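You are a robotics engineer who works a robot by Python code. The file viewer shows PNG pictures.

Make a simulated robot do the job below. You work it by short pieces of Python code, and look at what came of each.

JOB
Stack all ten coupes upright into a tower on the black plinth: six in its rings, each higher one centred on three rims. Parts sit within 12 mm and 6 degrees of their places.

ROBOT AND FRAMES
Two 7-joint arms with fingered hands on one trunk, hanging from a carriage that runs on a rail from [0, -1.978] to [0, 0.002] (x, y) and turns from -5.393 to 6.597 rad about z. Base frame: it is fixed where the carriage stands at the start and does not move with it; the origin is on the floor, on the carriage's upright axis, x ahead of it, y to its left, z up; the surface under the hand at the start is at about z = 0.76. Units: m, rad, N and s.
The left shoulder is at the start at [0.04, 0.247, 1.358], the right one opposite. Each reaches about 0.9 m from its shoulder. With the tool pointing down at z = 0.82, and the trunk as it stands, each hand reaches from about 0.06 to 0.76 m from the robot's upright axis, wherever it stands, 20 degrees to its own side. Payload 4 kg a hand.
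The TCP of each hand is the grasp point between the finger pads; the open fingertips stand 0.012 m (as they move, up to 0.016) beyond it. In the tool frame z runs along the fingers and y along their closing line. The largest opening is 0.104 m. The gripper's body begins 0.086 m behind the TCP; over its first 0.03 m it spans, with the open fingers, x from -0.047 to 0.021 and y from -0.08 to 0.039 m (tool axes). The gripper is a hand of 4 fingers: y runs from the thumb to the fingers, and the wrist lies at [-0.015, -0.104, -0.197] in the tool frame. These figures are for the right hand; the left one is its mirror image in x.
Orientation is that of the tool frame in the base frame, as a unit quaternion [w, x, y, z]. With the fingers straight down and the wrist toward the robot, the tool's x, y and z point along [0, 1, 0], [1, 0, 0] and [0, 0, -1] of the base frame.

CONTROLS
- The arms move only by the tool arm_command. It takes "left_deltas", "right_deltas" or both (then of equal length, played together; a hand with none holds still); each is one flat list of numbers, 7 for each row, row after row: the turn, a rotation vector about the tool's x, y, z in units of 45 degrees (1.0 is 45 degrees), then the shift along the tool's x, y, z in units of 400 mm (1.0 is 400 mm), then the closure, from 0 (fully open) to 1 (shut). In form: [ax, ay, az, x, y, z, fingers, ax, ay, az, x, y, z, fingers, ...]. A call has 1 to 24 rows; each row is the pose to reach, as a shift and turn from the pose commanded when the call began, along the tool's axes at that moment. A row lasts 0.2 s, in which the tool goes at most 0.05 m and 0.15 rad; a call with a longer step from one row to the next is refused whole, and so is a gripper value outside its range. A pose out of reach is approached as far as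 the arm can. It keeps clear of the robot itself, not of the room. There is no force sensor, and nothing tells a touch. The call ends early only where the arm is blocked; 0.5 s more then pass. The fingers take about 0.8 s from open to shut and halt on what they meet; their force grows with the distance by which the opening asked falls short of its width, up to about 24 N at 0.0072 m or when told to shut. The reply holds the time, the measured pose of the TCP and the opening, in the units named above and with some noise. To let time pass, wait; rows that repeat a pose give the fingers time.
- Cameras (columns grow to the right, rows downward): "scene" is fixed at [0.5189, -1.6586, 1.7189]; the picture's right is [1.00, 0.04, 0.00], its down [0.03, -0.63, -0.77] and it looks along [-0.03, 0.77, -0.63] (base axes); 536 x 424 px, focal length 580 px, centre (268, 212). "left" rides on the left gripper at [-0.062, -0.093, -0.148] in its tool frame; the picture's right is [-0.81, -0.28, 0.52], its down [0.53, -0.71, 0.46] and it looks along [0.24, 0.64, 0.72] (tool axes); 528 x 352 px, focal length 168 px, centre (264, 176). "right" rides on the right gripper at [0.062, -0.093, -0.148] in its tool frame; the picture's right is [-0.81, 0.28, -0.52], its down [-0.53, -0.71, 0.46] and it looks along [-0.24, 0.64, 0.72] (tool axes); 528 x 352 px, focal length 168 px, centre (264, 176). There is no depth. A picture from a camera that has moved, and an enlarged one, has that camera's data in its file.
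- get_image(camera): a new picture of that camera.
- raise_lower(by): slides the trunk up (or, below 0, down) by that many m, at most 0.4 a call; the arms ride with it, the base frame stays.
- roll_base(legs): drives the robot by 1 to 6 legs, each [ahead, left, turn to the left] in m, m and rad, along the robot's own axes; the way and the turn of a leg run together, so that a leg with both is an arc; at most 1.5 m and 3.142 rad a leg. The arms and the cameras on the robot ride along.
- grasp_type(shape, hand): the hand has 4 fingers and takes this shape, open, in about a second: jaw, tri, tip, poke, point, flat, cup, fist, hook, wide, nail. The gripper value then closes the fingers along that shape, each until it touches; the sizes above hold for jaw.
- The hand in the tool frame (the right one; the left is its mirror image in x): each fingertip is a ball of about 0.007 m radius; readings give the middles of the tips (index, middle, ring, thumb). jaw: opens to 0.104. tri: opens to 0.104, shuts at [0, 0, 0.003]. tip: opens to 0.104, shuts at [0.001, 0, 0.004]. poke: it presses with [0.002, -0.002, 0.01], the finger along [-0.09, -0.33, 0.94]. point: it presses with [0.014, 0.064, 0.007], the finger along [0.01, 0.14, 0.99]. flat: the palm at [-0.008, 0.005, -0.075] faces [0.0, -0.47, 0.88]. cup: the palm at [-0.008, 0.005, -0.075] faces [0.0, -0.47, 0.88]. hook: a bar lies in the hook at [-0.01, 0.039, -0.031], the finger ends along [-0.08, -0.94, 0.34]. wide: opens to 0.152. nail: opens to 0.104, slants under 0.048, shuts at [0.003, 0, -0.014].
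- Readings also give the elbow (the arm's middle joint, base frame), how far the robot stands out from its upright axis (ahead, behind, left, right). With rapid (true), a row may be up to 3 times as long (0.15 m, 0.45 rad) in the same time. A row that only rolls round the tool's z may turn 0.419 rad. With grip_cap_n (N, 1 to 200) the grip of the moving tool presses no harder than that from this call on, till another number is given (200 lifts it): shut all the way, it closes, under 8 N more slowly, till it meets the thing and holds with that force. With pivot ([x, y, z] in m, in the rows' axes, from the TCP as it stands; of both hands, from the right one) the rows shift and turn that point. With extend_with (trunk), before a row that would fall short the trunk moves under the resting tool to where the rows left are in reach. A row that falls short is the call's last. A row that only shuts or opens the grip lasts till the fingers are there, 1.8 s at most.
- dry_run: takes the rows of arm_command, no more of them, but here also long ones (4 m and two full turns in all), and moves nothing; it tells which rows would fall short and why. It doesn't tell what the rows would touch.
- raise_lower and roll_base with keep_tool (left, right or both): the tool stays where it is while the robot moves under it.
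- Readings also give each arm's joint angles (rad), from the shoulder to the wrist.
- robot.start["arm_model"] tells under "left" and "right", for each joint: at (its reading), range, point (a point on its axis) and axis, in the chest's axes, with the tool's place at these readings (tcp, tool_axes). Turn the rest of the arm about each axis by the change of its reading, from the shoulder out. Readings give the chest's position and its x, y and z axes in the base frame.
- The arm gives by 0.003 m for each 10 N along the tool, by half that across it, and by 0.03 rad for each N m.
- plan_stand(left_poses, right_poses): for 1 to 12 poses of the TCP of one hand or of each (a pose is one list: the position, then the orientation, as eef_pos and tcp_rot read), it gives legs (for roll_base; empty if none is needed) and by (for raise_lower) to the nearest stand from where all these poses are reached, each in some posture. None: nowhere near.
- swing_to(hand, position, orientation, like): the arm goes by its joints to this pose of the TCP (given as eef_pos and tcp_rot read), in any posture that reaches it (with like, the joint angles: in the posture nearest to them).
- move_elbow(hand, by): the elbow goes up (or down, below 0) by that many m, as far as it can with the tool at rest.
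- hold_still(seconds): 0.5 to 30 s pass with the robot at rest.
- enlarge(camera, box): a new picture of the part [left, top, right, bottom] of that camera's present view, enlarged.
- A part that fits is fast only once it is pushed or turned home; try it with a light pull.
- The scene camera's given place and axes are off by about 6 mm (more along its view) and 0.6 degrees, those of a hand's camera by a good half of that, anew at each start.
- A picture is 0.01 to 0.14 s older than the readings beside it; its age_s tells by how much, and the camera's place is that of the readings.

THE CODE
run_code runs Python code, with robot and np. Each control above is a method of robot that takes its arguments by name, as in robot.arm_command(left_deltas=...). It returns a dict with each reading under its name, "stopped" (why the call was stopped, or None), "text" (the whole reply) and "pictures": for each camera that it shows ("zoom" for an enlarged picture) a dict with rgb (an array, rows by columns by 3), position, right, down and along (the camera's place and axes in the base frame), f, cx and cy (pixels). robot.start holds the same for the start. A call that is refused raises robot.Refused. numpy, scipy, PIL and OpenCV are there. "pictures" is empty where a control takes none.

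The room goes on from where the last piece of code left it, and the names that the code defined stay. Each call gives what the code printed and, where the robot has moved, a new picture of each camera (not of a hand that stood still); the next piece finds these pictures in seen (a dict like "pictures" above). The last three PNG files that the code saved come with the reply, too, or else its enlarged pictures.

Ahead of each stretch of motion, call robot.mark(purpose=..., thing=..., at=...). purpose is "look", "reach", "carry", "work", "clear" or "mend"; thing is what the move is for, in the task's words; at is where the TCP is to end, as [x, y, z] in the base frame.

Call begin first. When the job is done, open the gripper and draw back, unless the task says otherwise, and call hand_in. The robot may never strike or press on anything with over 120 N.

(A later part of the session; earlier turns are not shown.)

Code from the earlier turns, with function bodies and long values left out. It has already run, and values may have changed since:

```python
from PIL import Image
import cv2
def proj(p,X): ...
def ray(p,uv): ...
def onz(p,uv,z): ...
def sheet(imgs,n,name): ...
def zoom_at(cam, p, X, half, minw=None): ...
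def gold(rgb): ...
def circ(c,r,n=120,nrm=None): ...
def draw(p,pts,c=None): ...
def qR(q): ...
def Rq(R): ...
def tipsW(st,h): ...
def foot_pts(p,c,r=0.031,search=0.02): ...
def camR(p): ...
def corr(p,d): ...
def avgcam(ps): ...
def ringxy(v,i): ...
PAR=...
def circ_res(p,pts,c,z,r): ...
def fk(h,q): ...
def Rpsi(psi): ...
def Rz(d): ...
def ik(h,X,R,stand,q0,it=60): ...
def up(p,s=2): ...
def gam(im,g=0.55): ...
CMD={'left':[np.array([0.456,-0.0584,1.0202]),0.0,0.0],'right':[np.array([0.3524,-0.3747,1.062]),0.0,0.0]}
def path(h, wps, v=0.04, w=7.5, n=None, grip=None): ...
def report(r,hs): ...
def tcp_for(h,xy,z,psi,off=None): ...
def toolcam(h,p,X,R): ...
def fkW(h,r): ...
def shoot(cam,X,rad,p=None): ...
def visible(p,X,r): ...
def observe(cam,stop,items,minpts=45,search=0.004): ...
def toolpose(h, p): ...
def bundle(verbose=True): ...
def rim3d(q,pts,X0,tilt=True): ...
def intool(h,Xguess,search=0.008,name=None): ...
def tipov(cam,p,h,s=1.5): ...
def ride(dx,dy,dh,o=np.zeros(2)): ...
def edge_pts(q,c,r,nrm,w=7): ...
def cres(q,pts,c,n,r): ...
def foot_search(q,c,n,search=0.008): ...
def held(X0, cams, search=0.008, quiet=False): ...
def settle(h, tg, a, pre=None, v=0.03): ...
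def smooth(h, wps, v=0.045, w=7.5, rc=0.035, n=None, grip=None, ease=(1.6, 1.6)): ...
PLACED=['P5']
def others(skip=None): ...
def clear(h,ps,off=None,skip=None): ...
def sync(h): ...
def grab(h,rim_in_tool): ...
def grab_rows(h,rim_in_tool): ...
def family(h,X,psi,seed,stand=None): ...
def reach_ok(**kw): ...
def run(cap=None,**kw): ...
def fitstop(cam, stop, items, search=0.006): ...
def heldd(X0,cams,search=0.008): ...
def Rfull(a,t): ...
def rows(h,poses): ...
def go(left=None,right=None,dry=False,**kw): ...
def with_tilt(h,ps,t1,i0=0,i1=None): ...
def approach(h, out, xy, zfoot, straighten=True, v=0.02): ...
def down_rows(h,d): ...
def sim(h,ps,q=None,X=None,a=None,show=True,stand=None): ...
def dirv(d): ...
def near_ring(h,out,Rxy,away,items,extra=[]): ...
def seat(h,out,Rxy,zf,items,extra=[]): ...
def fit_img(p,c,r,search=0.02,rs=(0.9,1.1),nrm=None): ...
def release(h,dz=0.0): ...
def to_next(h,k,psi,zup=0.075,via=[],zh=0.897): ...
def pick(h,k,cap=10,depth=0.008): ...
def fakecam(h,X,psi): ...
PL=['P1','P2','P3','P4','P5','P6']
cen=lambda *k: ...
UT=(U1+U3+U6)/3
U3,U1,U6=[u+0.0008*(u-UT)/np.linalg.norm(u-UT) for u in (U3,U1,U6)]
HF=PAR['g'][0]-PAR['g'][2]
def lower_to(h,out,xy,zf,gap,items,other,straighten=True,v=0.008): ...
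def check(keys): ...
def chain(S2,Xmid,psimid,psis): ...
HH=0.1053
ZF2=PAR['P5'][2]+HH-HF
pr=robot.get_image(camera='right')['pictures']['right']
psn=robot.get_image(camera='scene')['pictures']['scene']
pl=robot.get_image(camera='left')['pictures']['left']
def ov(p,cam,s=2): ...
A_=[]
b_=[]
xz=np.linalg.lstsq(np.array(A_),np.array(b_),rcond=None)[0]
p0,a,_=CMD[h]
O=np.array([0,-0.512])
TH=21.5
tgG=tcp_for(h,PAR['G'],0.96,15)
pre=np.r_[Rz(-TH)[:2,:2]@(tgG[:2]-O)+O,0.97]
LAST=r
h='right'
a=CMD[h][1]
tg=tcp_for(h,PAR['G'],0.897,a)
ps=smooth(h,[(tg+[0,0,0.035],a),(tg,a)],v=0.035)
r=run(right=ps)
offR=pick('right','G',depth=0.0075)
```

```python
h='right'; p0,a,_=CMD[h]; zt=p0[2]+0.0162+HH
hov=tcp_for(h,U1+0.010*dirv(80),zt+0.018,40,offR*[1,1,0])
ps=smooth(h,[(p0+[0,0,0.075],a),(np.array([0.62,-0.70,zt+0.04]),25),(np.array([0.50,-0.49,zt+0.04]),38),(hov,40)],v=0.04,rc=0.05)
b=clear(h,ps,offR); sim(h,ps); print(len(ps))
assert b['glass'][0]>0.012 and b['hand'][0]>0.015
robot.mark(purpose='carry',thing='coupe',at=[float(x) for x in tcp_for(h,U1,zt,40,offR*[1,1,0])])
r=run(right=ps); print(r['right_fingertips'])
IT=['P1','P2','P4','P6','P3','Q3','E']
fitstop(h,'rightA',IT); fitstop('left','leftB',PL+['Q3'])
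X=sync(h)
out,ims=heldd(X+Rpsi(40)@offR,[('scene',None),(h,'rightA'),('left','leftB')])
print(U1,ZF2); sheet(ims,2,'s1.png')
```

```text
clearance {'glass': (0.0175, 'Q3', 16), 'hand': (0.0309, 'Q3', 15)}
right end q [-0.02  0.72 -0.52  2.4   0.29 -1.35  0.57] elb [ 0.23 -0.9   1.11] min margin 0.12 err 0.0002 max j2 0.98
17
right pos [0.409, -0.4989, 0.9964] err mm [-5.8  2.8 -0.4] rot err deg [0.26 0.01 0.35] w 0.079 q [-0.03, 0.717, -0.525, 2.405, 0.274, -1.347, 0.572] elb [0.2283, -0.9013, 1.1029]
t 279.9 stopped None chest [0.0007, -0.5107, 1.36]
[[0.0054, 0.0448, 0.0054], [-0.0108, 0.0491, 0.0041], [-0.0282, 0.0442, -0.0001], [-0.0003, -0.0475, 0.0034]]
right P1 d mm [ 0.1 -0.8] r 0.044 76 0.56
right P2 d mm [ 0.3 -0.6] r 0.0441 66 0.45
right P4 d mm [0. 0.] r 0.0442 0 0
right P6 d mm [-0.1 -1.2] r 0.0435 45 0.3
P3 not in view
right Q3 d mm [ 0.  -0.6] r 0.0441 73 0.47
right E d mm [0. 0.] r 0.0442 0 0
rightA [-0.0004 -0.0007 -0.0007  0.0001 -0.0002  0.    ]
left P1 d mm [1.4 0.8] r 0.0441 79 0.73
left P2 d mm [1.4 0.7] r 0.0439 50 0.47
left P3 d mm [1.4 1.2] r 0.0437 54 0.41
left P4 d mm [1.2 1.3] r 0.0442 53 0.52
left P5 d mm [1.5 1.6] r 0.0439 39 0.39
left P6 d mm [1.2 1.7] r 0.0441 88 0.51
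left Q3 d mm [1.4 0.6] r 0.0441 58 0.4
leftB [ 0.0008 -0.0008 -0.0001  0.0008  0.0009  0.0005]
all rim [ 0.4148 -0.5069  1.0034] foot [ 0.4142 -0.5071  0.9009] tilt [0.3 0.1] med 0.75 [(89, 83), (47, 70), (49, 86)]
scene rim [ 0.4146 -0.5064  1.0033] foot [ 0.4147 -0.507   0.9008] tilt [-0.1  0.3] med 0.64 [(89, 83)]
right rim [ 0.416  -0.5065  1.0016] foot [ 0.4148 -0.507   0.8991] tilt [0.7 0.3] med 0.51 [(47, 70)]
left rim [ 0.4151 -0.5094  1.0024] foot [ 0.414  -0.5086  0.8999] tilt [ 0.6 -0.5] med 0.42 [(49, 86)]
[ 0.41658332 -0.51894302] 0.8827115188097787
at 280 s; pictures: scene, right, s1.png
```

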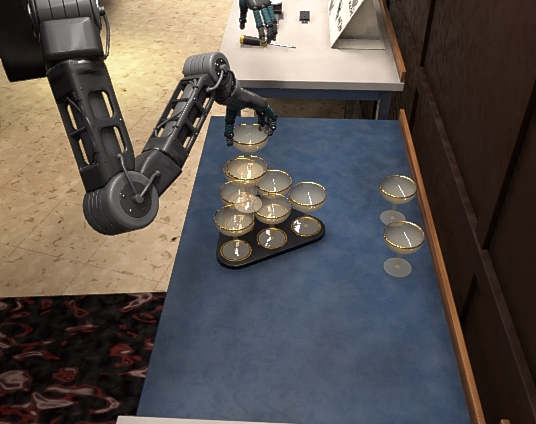

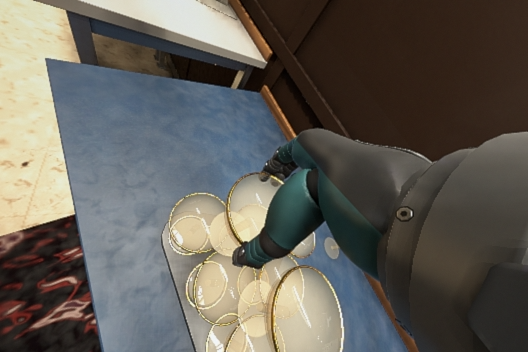

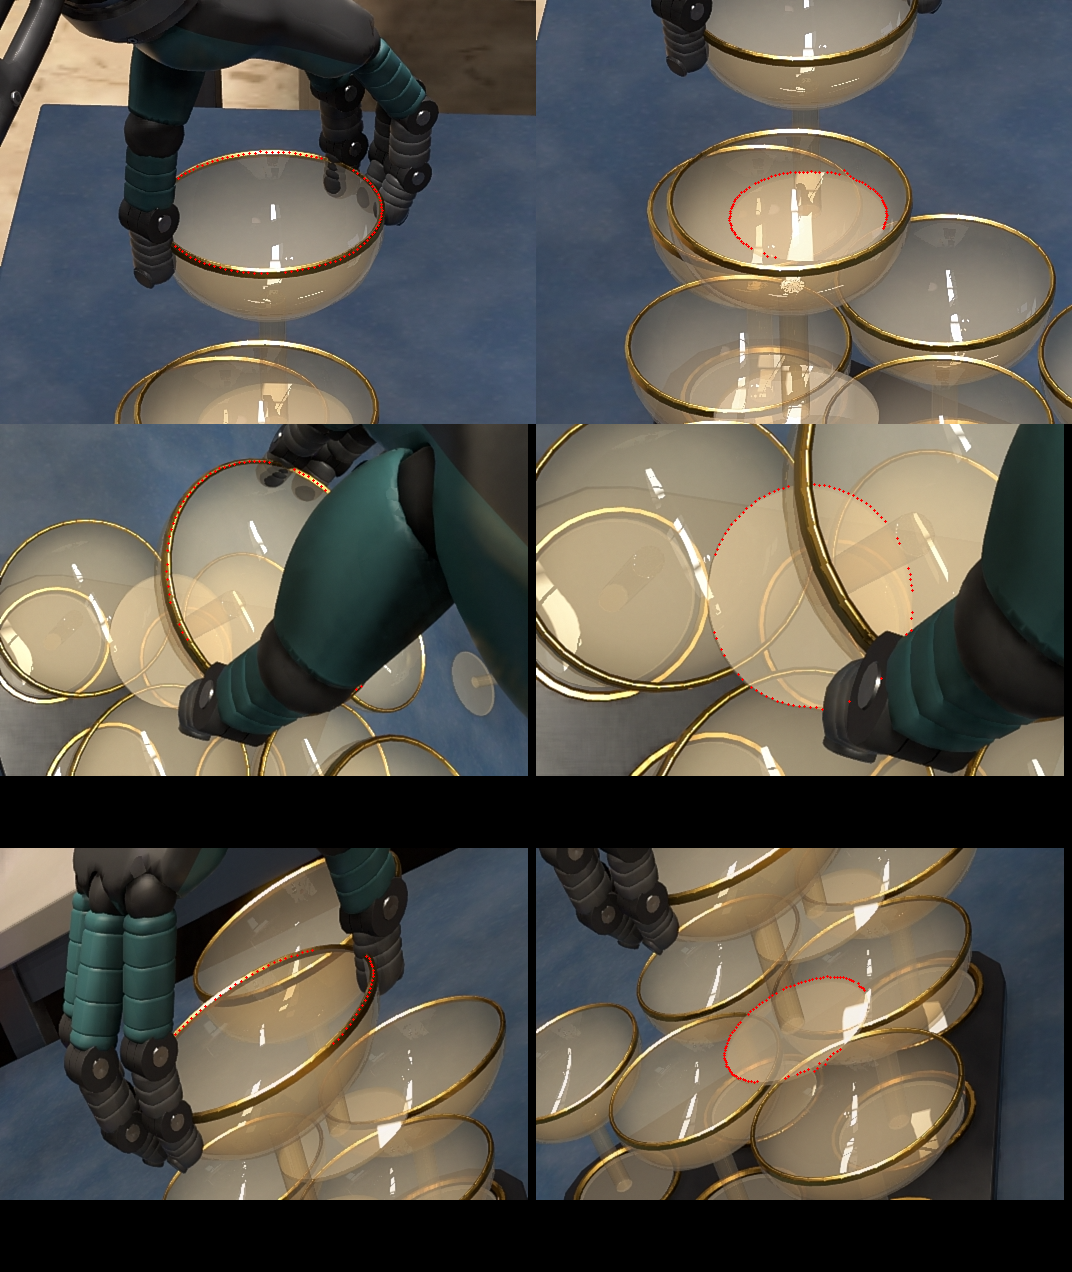

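```python
IT=['P1','P2','P6','Q3']
out=lower_to('right',out,U1+[-0.0005,0.002],ZF2,0.004,IT,[('left','leftB')],straighten=False)
print('to U1',((np.r_[U1,ZF2]-out['all'][1])*1000).round(1))
```

```text
right pos [0.4111, -0.5112, 0.9818] err mm [-2.2 -1.2 -0. ] rot err deg [0.26 0.01 0.35] w 0.0775 q [-0.075, 0.75, -0.504, 2.388, 0.276, -1.281, 0.571] elb [0.2236, -0.915, 1.1127]
t 281.0 stopped None chest [0.0008, -0.5107, 1.36]
right P1 d mm [-0.3 -0.7] r 0.0443 75 0.59
right P2 d mm [-0.  -0.9] r 0.0443 52 0.43
right P6 d mm [ 0.5 -2.2] r 0.043 39 0.27
right Q3 d mm [ 0.1 -1.4] r 0.0445 75 0.49
rightA [-0.0004 -0.0004  0.0007  0.0004 -0.0003  0.    ]
all rim [ 0.4175 -0.5181  0.9889] foot [ 0.4155 -0.5168  0.8864] tilt [ 1.1 -0.7] med 0.86 [(80, 83), (52, 81), (42, 88)]
scene rim [ 0.4172 -0.5155  0.9873] foot [ 0.4152 -0.514   0.8848] tilt [ 1.1 -0.8] med 0.64 [(80, 83)]
right rim [ 0.4174 -0.5182  0.989 ] foot [ 0.4156 -0.517   0.8865] tilt [ 1.  -0.6] med 0.59 [(52, 81)]
left rim [ 0.4182 -0.5209  0.9869] foot [ 0.4158 -0.5193  0.8843] tilt [ 1.4 -0.9] med 0.6 [(42, 88)]
foot to go mm [ 0.6 -0.2 -3.7]
to U1 [ 1.1 -2.2 -3.7]
at 281 s; pictures: scene, right, s1.png
```

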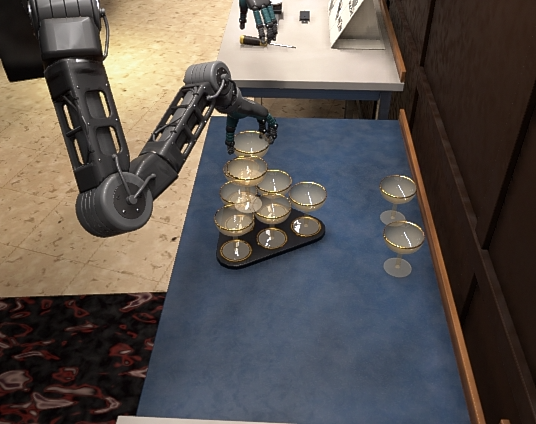

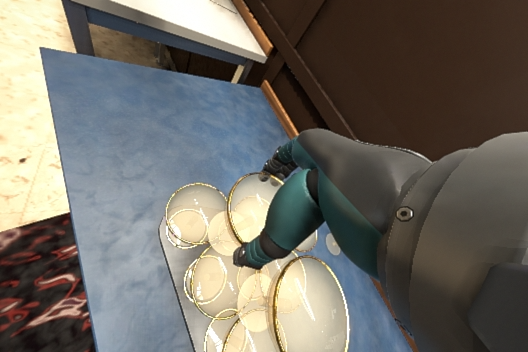

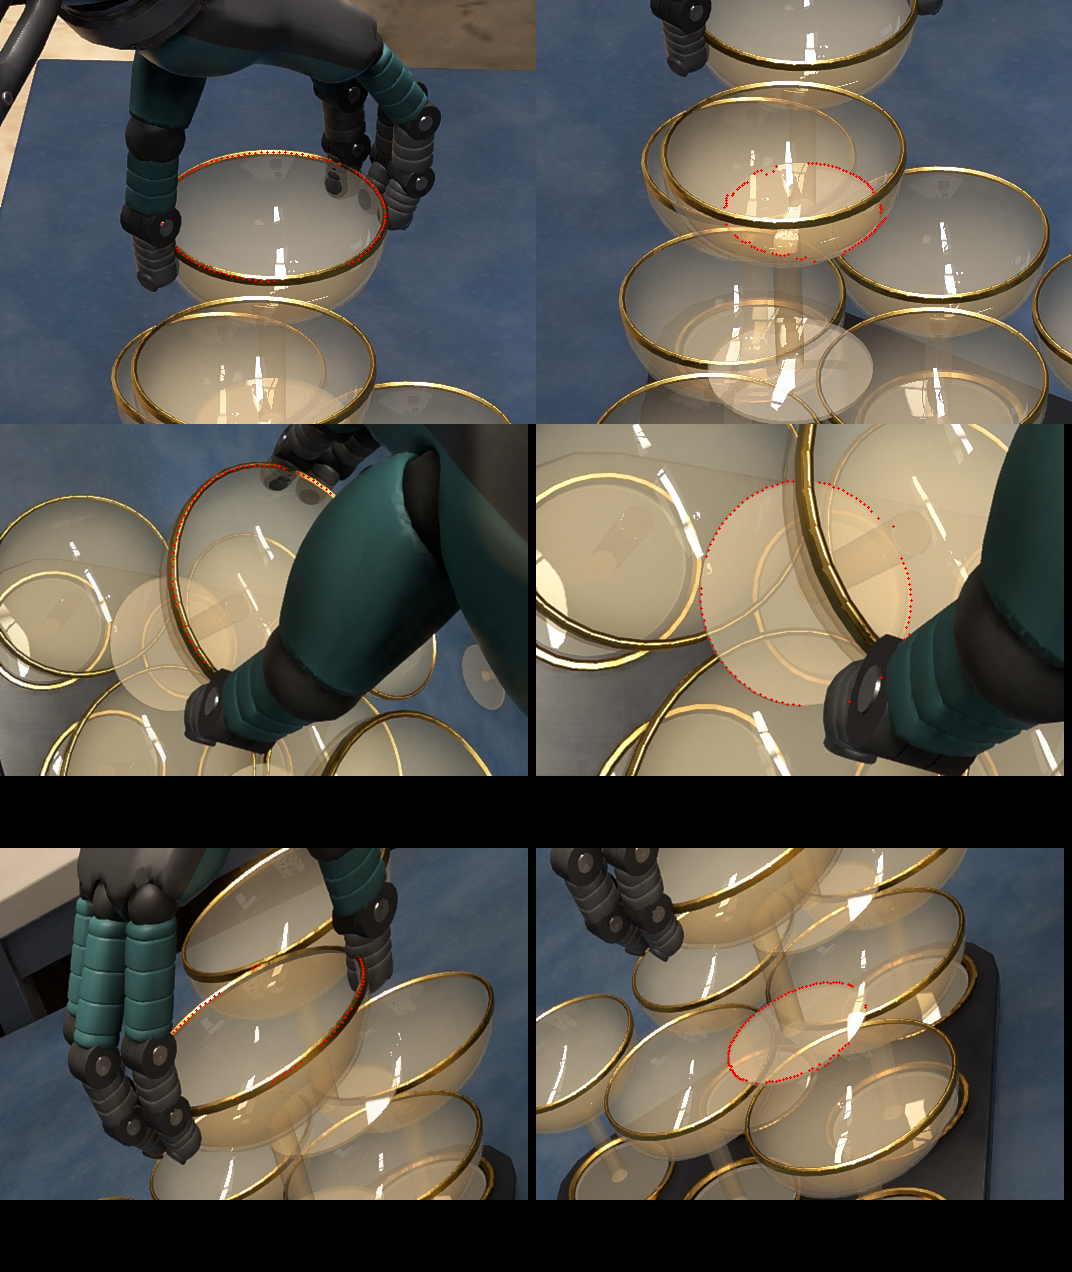

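```python
h='right'
ps=approach(h,out['all'],U1+[0.0005,0.0008],ZF2+0.0006); ps=with_tilt(h,smooth(h,[(ps[-1][0],ps[-1][1])],n=3),ps[-1][3],0,2)
r=run(right=ps)
fitstop(h,h+'A',IT); sync(h)
out,ims=heldd(np.r_[U1,ZF2+HF],[('scene',None),(h,h+'A'),('left','leftB')],search=0.005)
print('foot to go mm',((np.r_[U1,ZF2]-out['all'][1])*1000).round(1))
check(['P2','P4','Q3']); sheet([ims[1],ims[3],ims[5]],3,'s1.png')
```

```text
right pos [0.4118, -0.5106, 0.979] err mm [-1.1  0.6 -0.2] rot err deg [-0.53 -1.14  0.35] w 0.0776 q [-0.079, 0.745, -0.524, 2.386, 0.234, -1.283, 0.571] elb [0.219, -0.9156, 1.1096]
t 281.7 stopped None chest [0.0007, -0.5107, 1.36]
right P1 d mm [-0.  -1.5] r 0.0443 77 0.59
right P2 d mm [ 0.3 -1.6] r 0.0444 50 0.4
right P6 d mm [ 0.9 -2.7] r 0.0433 36 0.24
right Q3 d mm [ 0.5 -2.3] r 0.0445 76 0.5
rightA [-0.001  -0.001   0.0005  0.0004 -0.0002  0.0004]
all rim [ 0.4172 -0.5181  0.9861] foot [ 0.4171 -0.5175  0.8835] tilt [ 0.1 -0.3] med 0.87 [(94, 79), (53, 86), (39, 86)]
scene rim [ 0.4171 -0.5151  0.9842] foot [ 0.4166 -0.5143  0.8816] tilt [ 0.3 -0.5] med 0.59 [(94, 79)]
right rim [ 0.4186 -0.5173  0.9832] foot [ 0.4183 -0.5175  0.8806] tilt [0.1 0.1] med 0.51 [(53, 86)]
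left rim [ 0.4178 -0.521   0.9846] foot [ 0.4174 -0.5197  0.8821] tilt [ 0.2 -0.7] med 0.26 [(39, 86)]
foot to go mm [-0.5 -1.4 -0.8]
scene P2 d mm [-0.1  0.9] r 0.044 76 0.54
scene P4 d mm [0.  0.3] r 0.0441 84 0.57
scene Q3 d mm [-0.1  0.6] r 0.0441 91 0.74
at 282 s; pictures: scene, right, s1.png
```

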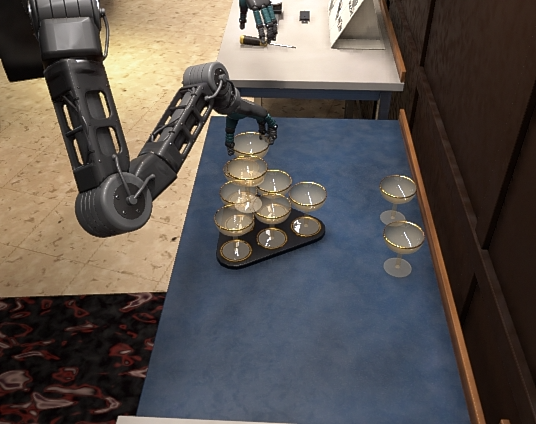

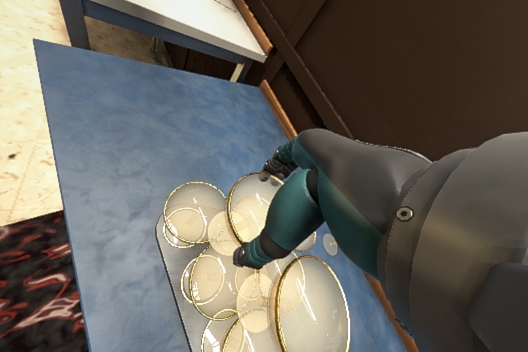

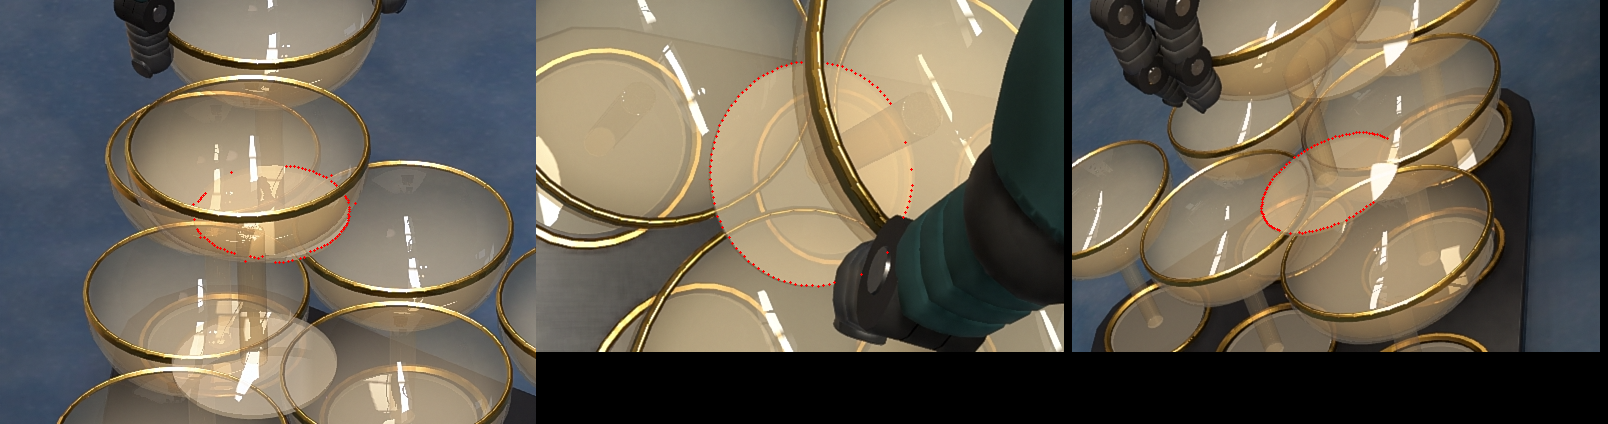

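```python
release('right')
out,ims=heldd(np.r_[U1,ZF2+HF],[('scene',None),('right','rightA'),('left','leftB')],search=0.005)
PAR['Q1']=out['all'][0].copy(); PLACED.append('Q1')
assert abs(PAR['Q1'][2]-PAR['Q3'][2])<0.002 and np.linalg.norm(PAR['Q1'][:2]-U1)<0.005
h='right'; p0,a,_=CMD[h]; tg=tcp_for(h,PAR['E'],0.897,33)
ps=smooth(h,[(p0+[0,0,0.062],a),(np.array([0.66,-0.505,1.035]),36),(tg+[0,0,0.06],33),(tg,33)],ease=(2.6,1.8),rc=0.028); ps=with_tilt(h,ps,np.zeros(3),4,len(ps)-3)
print(np.array([p[0] for p in ps[:6]]).round(3)); clear(h,ps); q=sim(h,ps)
sim(h,[([*PAR['E'],0.856],33)],q=q,X=tg,a=33)
robot.mark(purpose='reach',thing='coupe',at=[float(x) for x in tg])
r=run(right=ps)
check(['Q1','Q3'])
```

```text
right pos [0.4122, -0.5108, 0.9793] err mm [-1.1  1.   0. ] rot err deg [-0.53 -1.14  0.35] w 0.1011 q [-0.079, 0.745, -0.522, 2.386, 0.234, -1.283, 0.571] elb [0.219, -0.9156, 1.1096]
t 283.0 stopped None chest [0.0008, -0.5107, 1.36]
[[0.0061, 0.0592, 0.0027], [-0.0113, 0.0586, 0.0036], [-0.0282, 0.0607, 0.0007], [0.0011, -0.0602, 0.0011]]
all rim [ 0.4171 -0.5179  0.9854] foot [ 0.4173 -0.5178  0.8829] tilt [-0.1 -0. ] med 0.77 [(91, 79), (70, 78), (45, 82)]
scene rim [ 0.4168 -0.5155  0.9839] foot [ 0.4165 -0.515   0.8813] tilt [ 0.2 -0.3] med 0.62 [(91, 79)]
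right rim [ 0.4173 -0.5178  0.9851] foot [ 0.4176 -0.5181  0.8826] tilt [-0.1  0.2] med 0.5 [(70, 78)]
left rim [ 0.4177 -0.5199  0.9842] foot [ 0.4172 -0.5197  0.8817] tilt [ 0.2 -0.1] med 0.44 [(45, 82)]
[[ 0.413 -0.512  0.991]
 [ 0.414 -0.512  1.02 ]
 [ 0.448 -0.511  1.04 ]
 [ 0.492 -0.51   1.039]
 [ 0.537 -0.508  1.038]
 [ 0.581 -0.507  1.037]]
clearance {'glass': (9, None), 'hand': (0.0048, 'Q1', 0)}
right end q [ 0.75  0.36 -0.5   0.86  0.64 -0.84 -0.09] elb [ 0.38 -0.73  1.15] min margin 0.06 err 0.0 max j2 0.75
right end q [ 0.78  0.3  -0.5   0.66  0.68 -0.71 -0.2 ] elb [ 0.39 -0.71  1.16] min margin 0.63 err 0.0 max j2 0.34
right pos [0.7738, -0.499, 0.8984] err mm [-1.1  2.8  1.4] rot err deg [ 0.3  -0.16  0.54] w 0.0981 q [0.74, 0.351, -0.487, 0.867, 0.635, -0.838, -0.101] elb [0.3844, -0.7233, 1.1508]
t 286.0 stopped None chest [0.0008, -0.5107, 1.36]
scene Q1 d mm [0. 0.] r 0.0442 0 0
scene Q3 d mm [-0.   0.6] r 0.0441 88 0.76
at 286 s; pictures: scene, right, 816_zoom.png, 820_zoom.png, 821_zoom.png
```

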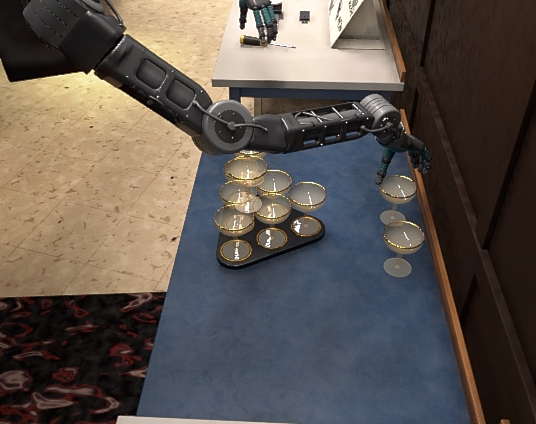

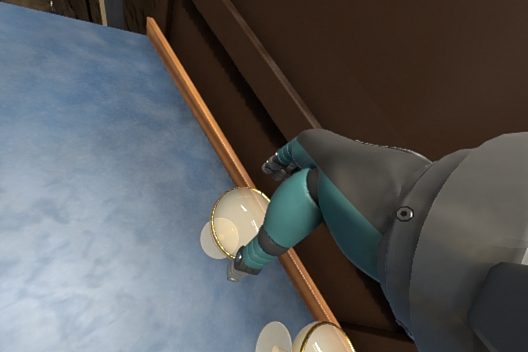

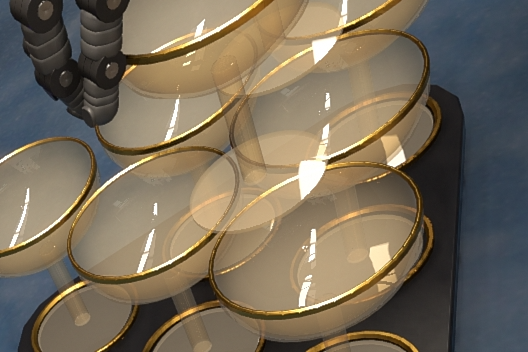

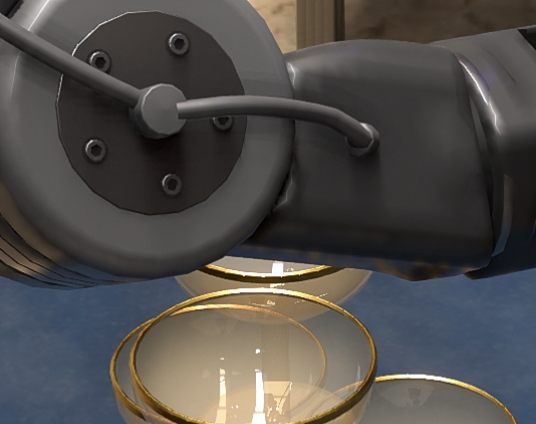

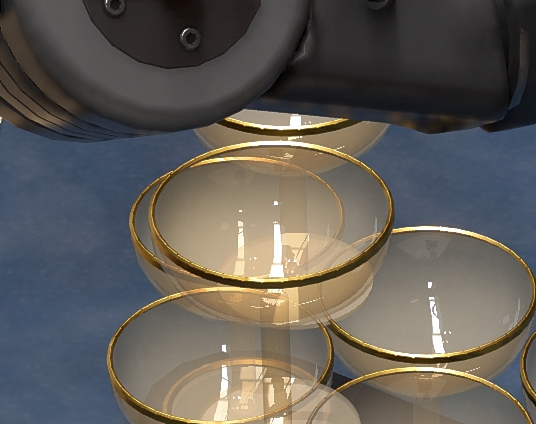

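```python
fitstop('left','leftB',PL+['Q3','Q1'])
offR=pick('right','E',depth=0.0075)
```

```text
left P1 d mm [1.4 0.8] r 0.0441 80 0.74
left P2 d mm [1.4 0.7] r 0.0439 55 0.56
left P3 d mm [1.1 1.1] r 0.0436 64 0.47
left P4 d mm [1.4 1.2] r 0.0441 59 0.55
left P5 d mm [2.6 4.3] r 0.0416 45 0.45
left P6 d mm [1.1 1.6] r 0.0441 77 0.5
left Q3 d mm [1.4 1.1] r 0.0441 105 0.69
left Q1 d mm [1.2 1.2] r 0.044 68 0.71
leftB [ 0.0006 -0.0008 -0.0004  0.0008  0.0007  0.0008]
right rim in tool mm [-6.1 -2.5 33.8] world [ 0.7774 -0.5064  0.8639] tilt deg [-0. -0.] rms 0.34 67
right rim in tool mm [-6.3 -1.9 35.3] world [ 0.778  -0.5062  0.8624] tilt deg [-0.5 -0.9] rms 0.31 67
tcp by camera [ 0.7759 -0.5001  0.8977]
right pos [0.7741, -0.5013, 0.8568] err mm [-0.8  0.8  0.4] rot err deg [ 0.15 -0.21  0.13] w 0.0837 q [0.756, 0.3, -0.487, 0.705, 0.653, -0.724, -0.169] elb [0.3835, -0.7114, 1.15]
t 288.3 stopped None chest [0.0008, -0.5107, 1.36]
[[0.0056, 0.0497, 0.0043], [-0.0107, 0.0502, 0.0034], [-0.0274, 0.0468, 0.0004], [0.0007, -0.0465, 0.0029]]
right rim in tool mm [-5.4  0.4 -7.2] world [ 0.7771 -0.507   0.8645] tilt deg [ 0. -0.] rms 0.35 59
right rim in tool mm [-5.7  1.4 -5.4] world [ 0.7781 -0.5067  0.8626] tilt deg [-0.4 -1. ] rms 0.3 59
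tcp by camera [ 0.7739 -0.5027  0.8572]
at 288 s; pictures: scene, right, s1.png
```

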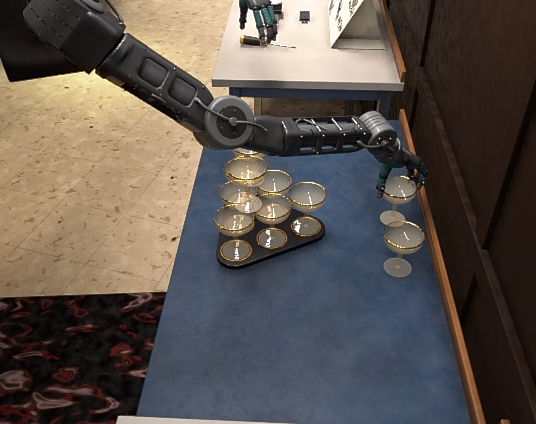

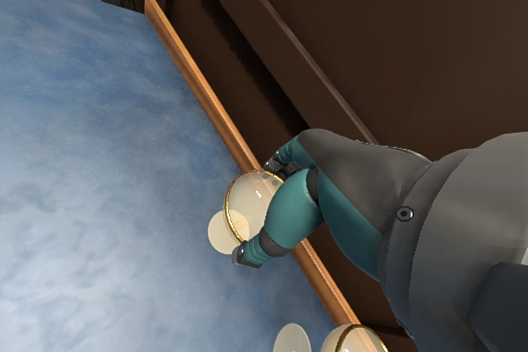

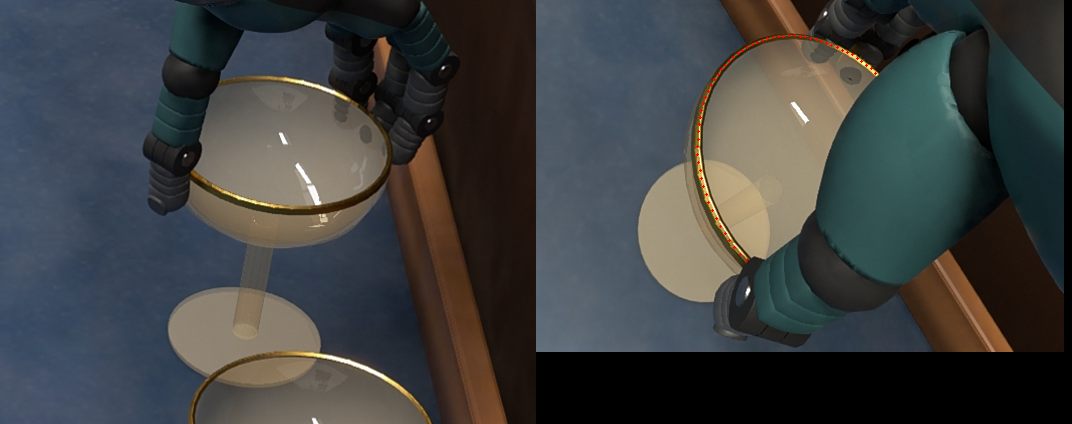

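```python
h='right'; p0,a,_=CMD[h]; zt=p0[2]+0.0162+HH
hov=tcp_for(h,U6+0.016*dirv(0),zt+0.018,87,offR*[1,1,0])
ps=smooth(h,[(p0+[0,0,0.06],a),(np.array([0.72,-0.525,zt+0.038]),52),(hov+[0.06,0.005,0.018],84),(hov,87)],v=0.04,rc=0.04)
b=clear(h,ps,offR); sim(h,ps); print(len(ps))
assert b['glass'][0]>0.012 and b['hand'][0]>0.015
robot.mark(purpose='carry',thing='coupe',at=[float(x) for x in tcp_for(h,U6,zt,87,offR*[1,1,0])])
r=run(right=ps); print(r['right_fingertips'])
IT=['P1','P4','P5','P6','Q1','Q3','F']
fitstop(h,'rightA',IT)
X=sync(h)
out,ims=heldd(X+Rpsi(87)@offR,[('scene',None),(h,'rightA'),('left','leftB')])
print(U6,ZF2); sheet(ims,2,'s1.png')
```

```text
clearance {'glass': (0.0171, 'P4', 11), 'hand': (0.0366, 'Q3', 11)}
right end q [ 0.13  0.89 -0.28  1.97  1.29 -1.22 -0.67] elb [ 0.28 -0.93  1.15] min margin 0.54 err 0.0002 max j2 0.89
12
right pos [0.51, -0.5674, 0.9952] err mm [-0.9  0.2 -0.7] rot err deg [-0.01 -0.34  0.25] w 0.0819 q [0.131, 0.913, -0.3, 1.983, 1.3, -1.187, -0.667] elb [0.2842, -0.9349, 1.1615]
t 291.1 stopped None chest [0.0008, -0.5107, 1.3602]
[[0.0066, 0.048, 0.0036], [-0.0107, 0.0502, 0.0034], [-0.0274, 0.0468, 0.0004], [0.0006, -0.046, 0.0034]]
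right P1 d mm [ 0.2 -0.6] r 0.0443 79 0.54
right P4 d mm [ 0.6 -0.4] r 0.0441 46 0.41
right P5 d mm [-0.3 -0.8] r 0.0449 73 0.44
right P6 d mm [ 1.2 -0.8] r 0.044 49 0.26
right Q1 d mm [ 0.3 -0.5] r 0.0443 101 0.84
right Q3 d mm [ 0.2 -0.6] r 0.0439 67 0.63
F not in view
rightA [-0.0005 -0.0005  0.001   0.0004 -0.0003  0.0007]
all rim [ 0.5164 -0.5679  1.0028] foot [ 0.5174 -0.5686  0.9002] tilt [-0.6  0.4] med 0.86 [(57, 98), (44, 55), (50, 112)]
scene rim [ 0.5164 -0.5613  0.9982] foot [ 0.5171 -0.562   0.8956] tilt [-0.4  0.4] med 0.69 [(57, 98)]
right rim [ 0.5167 -0.5665  1.0003] foot [ 0.518  -0.568   0.8978] tilt [-0.7  0.8] med 0.48 [(44, 55)]
left rim [ 0.5168 -0.5693  1.0018] foot [ 0.5179 -0.5704  0.8992] tilt [-0.6  0.6] med 0.72 [(50, 112)]
[ 0.50034358 -0.56756475] 0.8827115188097787
at 291 s; pictures: scene, right, s1.png
```

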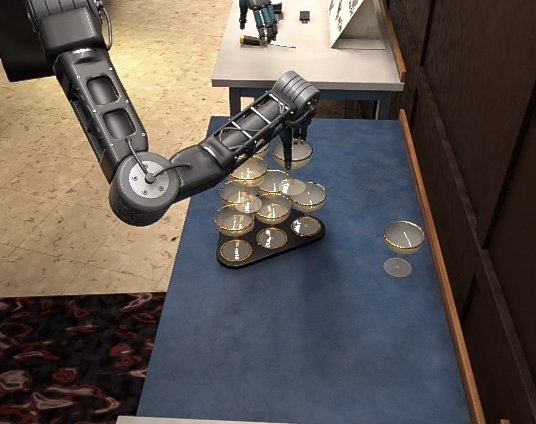

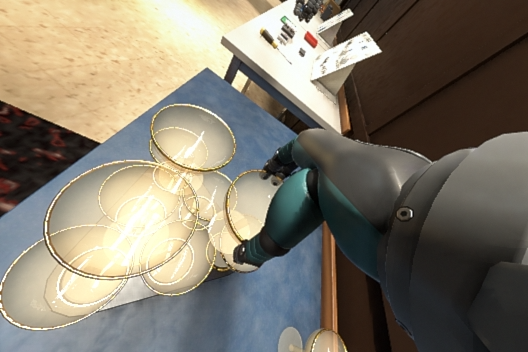

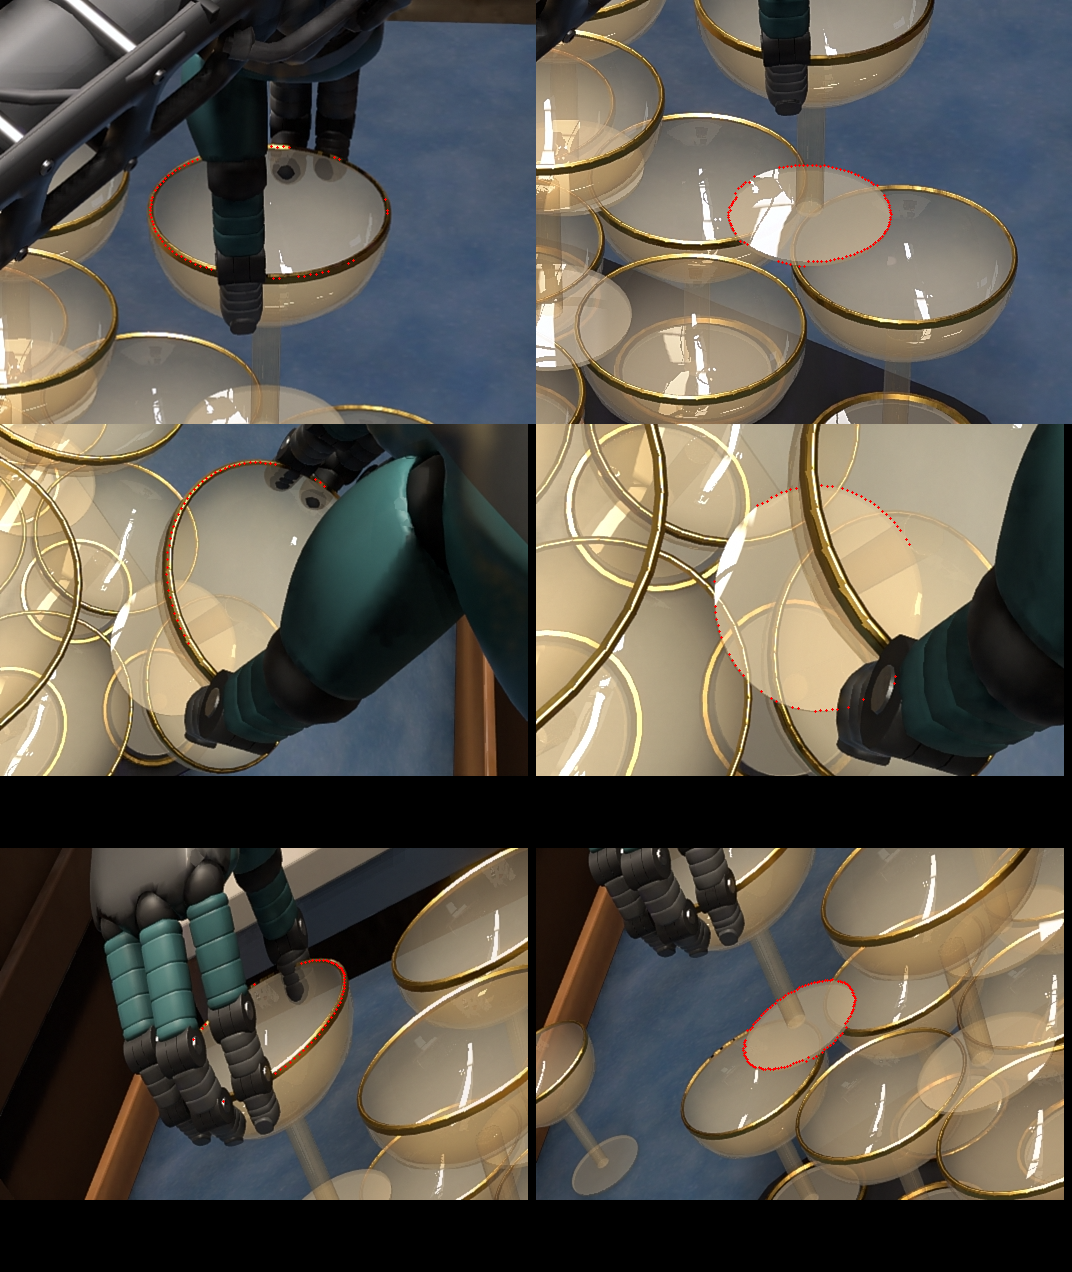

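```python
IT=['P1','P5','Q1','Q3','P4']
out=lower_to('right',out,U6+[0.0015,0],ZF2,0.004,IT,[('left','leftB')],straighten=True)
print('to U6',((np.r_[U6,ZF2]-out['all'][1])*1000).round(1))
```

```text
right pos [0.4945, -0.5666, 0.9812] err mm [-2.   1.8 -1.2] rot err deg [0.35 0.22 0.25] w 0.0819 q [0.084, 0.911, -0.304, 2.0, 1.288, -1.152, -0.667] elb [0.2731, -0.9386, 1.156]
t 292.4 stopped None chest [0.0007, -0.5107, 1.3602]
right P1 d mm [-0. -1.] r 0.0443 74 0.57
right P5 d mm [-0.6 -1.2] r 0.0451 76 0.49
right Q1 d mm [-0.1 -1.2] r 0.0443 100 0.85
right Q3 d mm [-0.1 -1.3] r 0.0438 66 0.62
right P4 d mm [ 0.4 -0.9] r 0.0441 62 0.39
rightA [ 0.0002 -0.0008  0.0013  0.0002 -0.0011  0.0008]
all rim [ 0.502  -0.5658  0.9886] foot [ 0.5015 -0.5657  0.8861] tilt [ 0.3 -0. ] med 0.92 [(52, 87), (47, 67), (50, 102)]
scene rim [ 0.5017 -0.5576  0.9831] foot [ 0.5013 -0.5578  0.8806] tilt [0.2 0.1] med 0.56 [(52, 87)]
right rim [ 0.5022 -0.5647  0.9861] foot [ 0.5023 -0.565   0.8835] tilt [-0.1  0.2] med 0.54 [(47, 67)]
left rim [ 0.5028 -0.5676  0.9874] foot [ 0.5024 -0.5678  0.8849] tilt [0.2 0.1] med 0.75 [(50, 102)]
foot to go mm [ 0.3 -1.9 -3.4]
to U6 [-1.2 -1.9 -3.4]
at 292 s; pictures: scene, right, s1.png
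```

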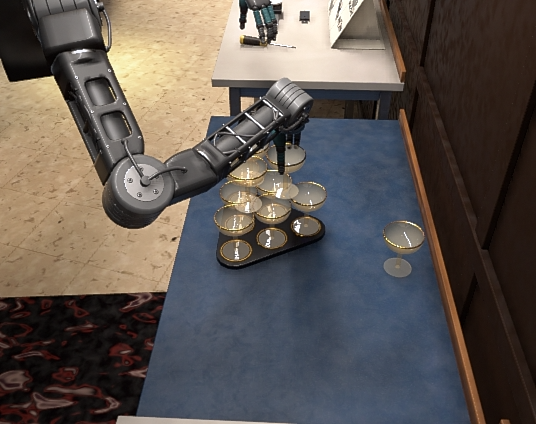

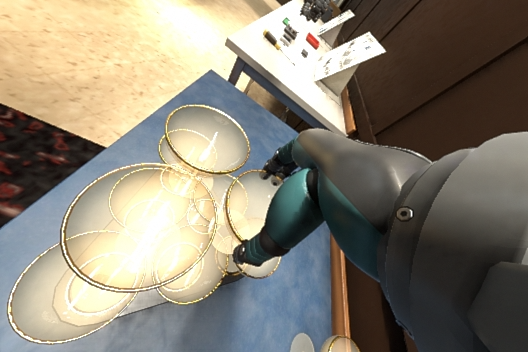

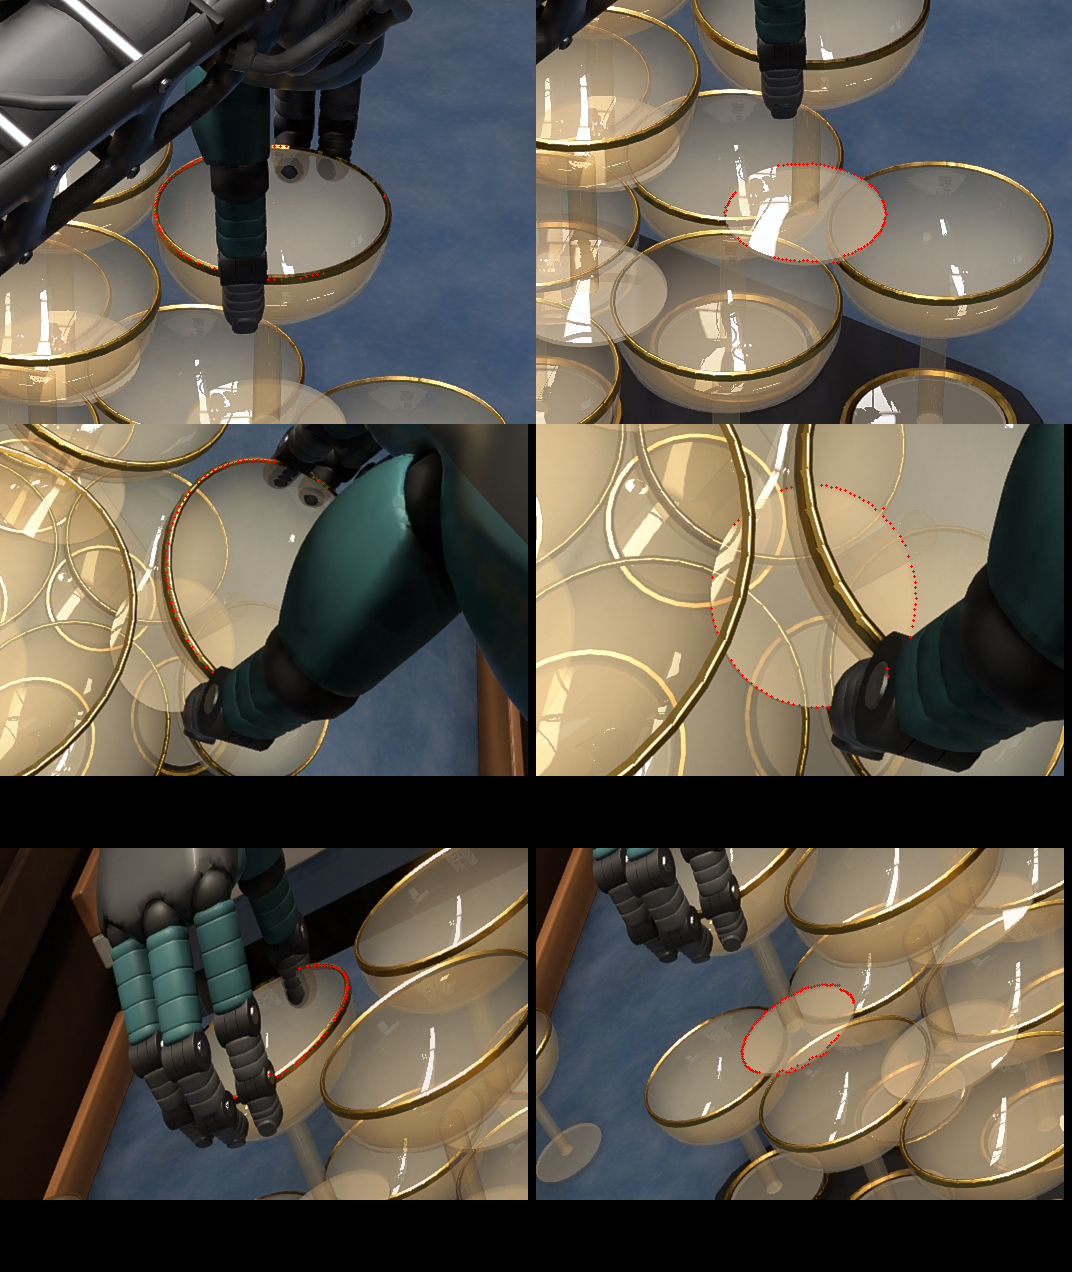

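```python
h='right'; p0,a,g=CMD[h]; d=np.array([-0.0008,-0.0009,-0.003])
r=run(right=[(p0+d*f,a,g) for f in ([1,1,0.55],1)])
fitstop(h,h+'A',IT); sync(h)
out,ims=heldd(np.r_[U6,ZF2+HF],[('scene',None),(h,h+'A'),('left','leftB')],search=0.005)
print('foot to go mm',((np.r_[U6,ZF2]-out['all'][1])*1000).round(1))
check(['P5','P6','Q3']); sheet([ims[1],ims[3],ims[5]],3,'s1.png')
```

```text
right pos [0.4947, -0.5673, 0.978] err mm [-0.6  0.9 -0.6] rot err deg [0.35 0.22 0.25] w 0.0834 q [0.073, 0.915, -0.3, 1.997, 1.29, -1.145, -0.674] elb [0.2748, -0.9385, 1.1592]
t 293.3 stopped None chest [0.0008, -0.5107, 1.3602]
right P1 d mm [-0.6 -1.7] r 0.044 74 0.6
right P5 d mm [-1.5 -1. ] r 0.0447 76 0.49
right Q1 d mm [-0.6 -2.1] r 0.0438 95 0.86
right Q3 d mm [-0.5 -1.1] r 0.0434 72 0.65
right P4 d mm [-0.6 -1.2] r 0.0439 60 0.39
rightA [ 0.0013 -0.0007  0.      0.0007 -0.0001  0.0005]
all rim [ 0.5012 -0.5679  0.9855] foot [ 0.5007 -0.5673  0.883 ] tilt [ 0.3 -0.3] med 0.85 [(60, 92), (38, 68), (52, 104)]
scene rim [ 0.5011 -0.5632  0.9823] foot [ 0.5005 -0.5626  0.8797] tilt [ 0.3 -0.3] med 0.62 [(60, 92)]
right rim [ 0.5014 -0.5665  0.9828] foot [ 0.5016 -0.5665  0.8803] tilt [-0.1  0. ] med 0.41 [(38, 68)]
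left rim [ 0.5019 -0.5696  0.9844] foot [ 0.5014 -0.5693  0.8819] tilt [ 0.3 -0.2] med 0.6 [(52, 104)]
foot to go mm [-0.4 -0.2 -0.3]
scene P5 d mm [-0.1  0.4] r 0.0441 69 0.51
scene P6 d mm [-0.1  0.4] r 0.0441 89 0.52
scene Q3 d mm [0.3 0.5] r 0.0438 57 0.47
at 293 s; pictures: scene, s1.png
```

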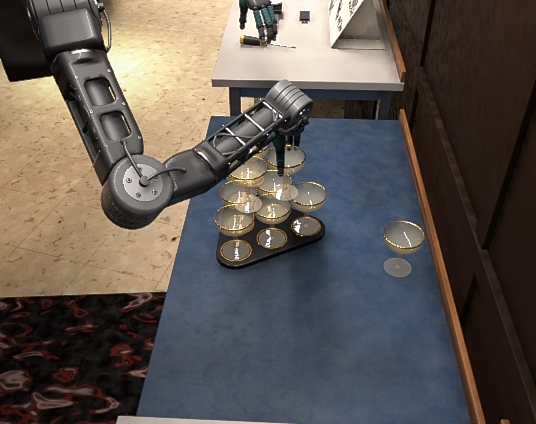

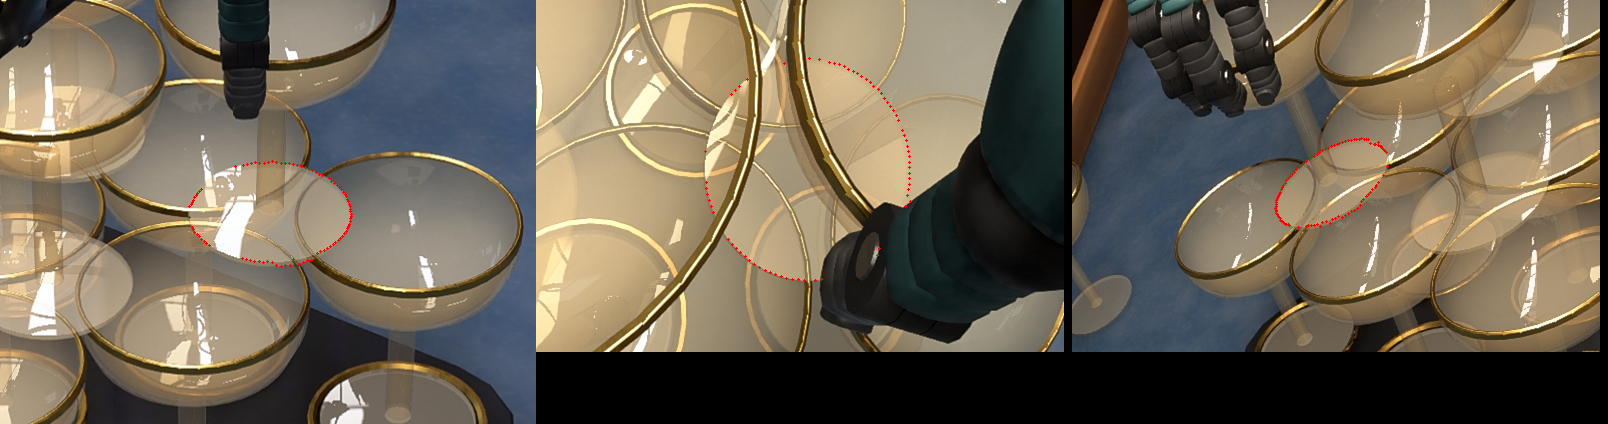

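```python
release('right')
out,ims=heldd(np.r_[U6,ZF2+HF],[('scene',None),('right','rightA'),('left','leftB')],search=0.005)
PAR['Q6']=out['all'][0].copy(); PLACED.append('Q6')
assert abs(PAR['Q6'][2]-PAR['Q3'][2])<0.002 and np.linalg.norm(PAR['Q6'][:2]-U6)<0.005
h='right'; p0,a,_=CMD[h]; tg=tcp_for(h,PAR['F'],0.897,33)
ps=smooth(h,[(p0+[0,0,0.07],a),(np.array([0.69,-0.645,1.04]),48),(tg+[0,0,0.06],33),(tg,33)],ease=(2.6,1.8),rc=0.028); ps=with_tilt(h,ps,np.zeros(3),4,len(ps)-3)
print(np.array([p[0] for p in ps[:6]]).round(3)); clear(h,ps); q=sim(h,ps)
sim(h,[([*PAR['F'],0.856],33),([*PAR['F'],0.95],33),([0.66,-0.62,1.125],55),([*UT,1.125],75),([*UT,1.083],75),([*UT,1.16],75)],q=q,X=tg,a=33)
robot.mark(purpose='reach',thing='coupe',at=[float(x) for x in tg])
r=run(right=ps)
offR=pick('right','F',depth=0.0075)
```

```text
right pos [0.4947, -0.5672, 0.9783] err mm [-0.5  1.6  1.1] rot err deg [0.35 0.22 0.25] w 0.0962 q [0.073, 0.915, -0.3, 1.997, 1.29, -1.145, -0.674] elb [0.2748, -0.9385, 1.1592]
t 294.5 stopped None chest [0.0008, -0.5106, 1.3602]
[[0.0061, 0.0545, 0.0044], [-0.0115, 0.0584, 0.0042], [-0.0281, 0.0596, 0.0002], [0.0004, -0.0584, 0.0008]]
all rim [ 0.5015 -0.5691  0.9853] foot [ 0.5013 -0.5689  0.8827] tilt [ 0.1 -0.1] med 0.79 [(60, 88), (44, 71), (52, 101)]
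scene rim [ 0.5013 -0.5641  0.9818] foot [ 0.5011 -0.5637  0.8792] tilt [ 0.1 -0.2] med 0.59 [(60, 88)]
right rim [ 0.5017 -0.5677  0.9824] foot [ 0.5024 -0.5681  0.8799] tilt [-0.4  0.2] med 0.39 [(44, 71)]
left rim [ 0.5016 -0.5688  0.9851] foot [ 0.5015 -0.5692  0.8826] tilt [0.1 0.2] med 0.75 [(52, 101)]
[[ 0.495 -0.569  0.988]
 [ 0.495 -0.569  1.016]
 [ 0.515 -0.576  1.046]
 [ 0.549 -0.59   1.045]
 [ 0.584 -0.604  1.044]
 [ 0.619 -0.617  1.043]]
clearance {'glass': (9, None), 'hand': (0.0054, 'Q6', 0)}
right end q [ 0.51  0.66 -0.33  1.06  0.93 -0.87 -0.33] elb [ 0.35 -0.84  1.15] min margin 0.46 err 0.0002 max j2 0.97
right end q [ 0.18  1.05 -0.05  2.4   1.36 -1.4  -0.08] elb [ 0.3  -0.96  1.2 ] min margin 0.11 err 0.0002 max j2 1.05
right pos [0.7656, -0.6781, 0.8985] err mm [-0.2  1.2  1.5] rot err deg [-0.05 -0.1   0.38] w 0.0961 q [0.51, 0.663, -0.335, 1.073, 0.929, -0.869, -0.328] elb [0.3503, -0.8436, 1.1435]
t 303.1 stopped None chest [0.0008, -0.5107, 1.3602]
right rim in tool mm [-5.2 -2.3 34.8] world [ 0.7669 -0.6833  0.864 ] tilt deg [-0. -0.] rms 0.79 70
right rim in tool mm [-5.7 -0.9 38.3] world [ 0.7684 -0.6828  0.8606] tilt deg [-1.5 -1.7] rms 0.55 70
tcp by camera [ 0.7658 -0.6775  0.8988]
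right pos [0.7623, -0.6791, 0.8569] err mm [-2.  -0.3  0.4] rot err deg [-0.11 -0.2   0.38] w 0.0874 q [0.518, 0.609, -0.342, 0.944, 0.951, -0.784, -0.422] elb [0.3494, -0.8245, 1.1364]
t 307.3 stopped None chest [0.0008, -0.5107, 1.3602]
[[0.0061, 0.0551, 0.004], [-0.0111, 0.0473, 0.0048], [-0.0267, 0.0466, 0.0007], [-0.0003, -0.0523, 0.0031]]
right rim in tool mm [-5.2 -3.4 -7.7] world [ 0.7655 -0.6855  0.8657] tilt deg [-0. -0.] rms 0.39 58
right rim in tool mm [-5.7 -1.5 -4.2] world [ 0.7674 -0.6848  0.8622] tilt deg [-1.  -1.6] rms 0.31 58
tcp by camera [ 0.7656 -0.6793  0.858 ]
at 307 s; pictures: scene, right, s1.png
```

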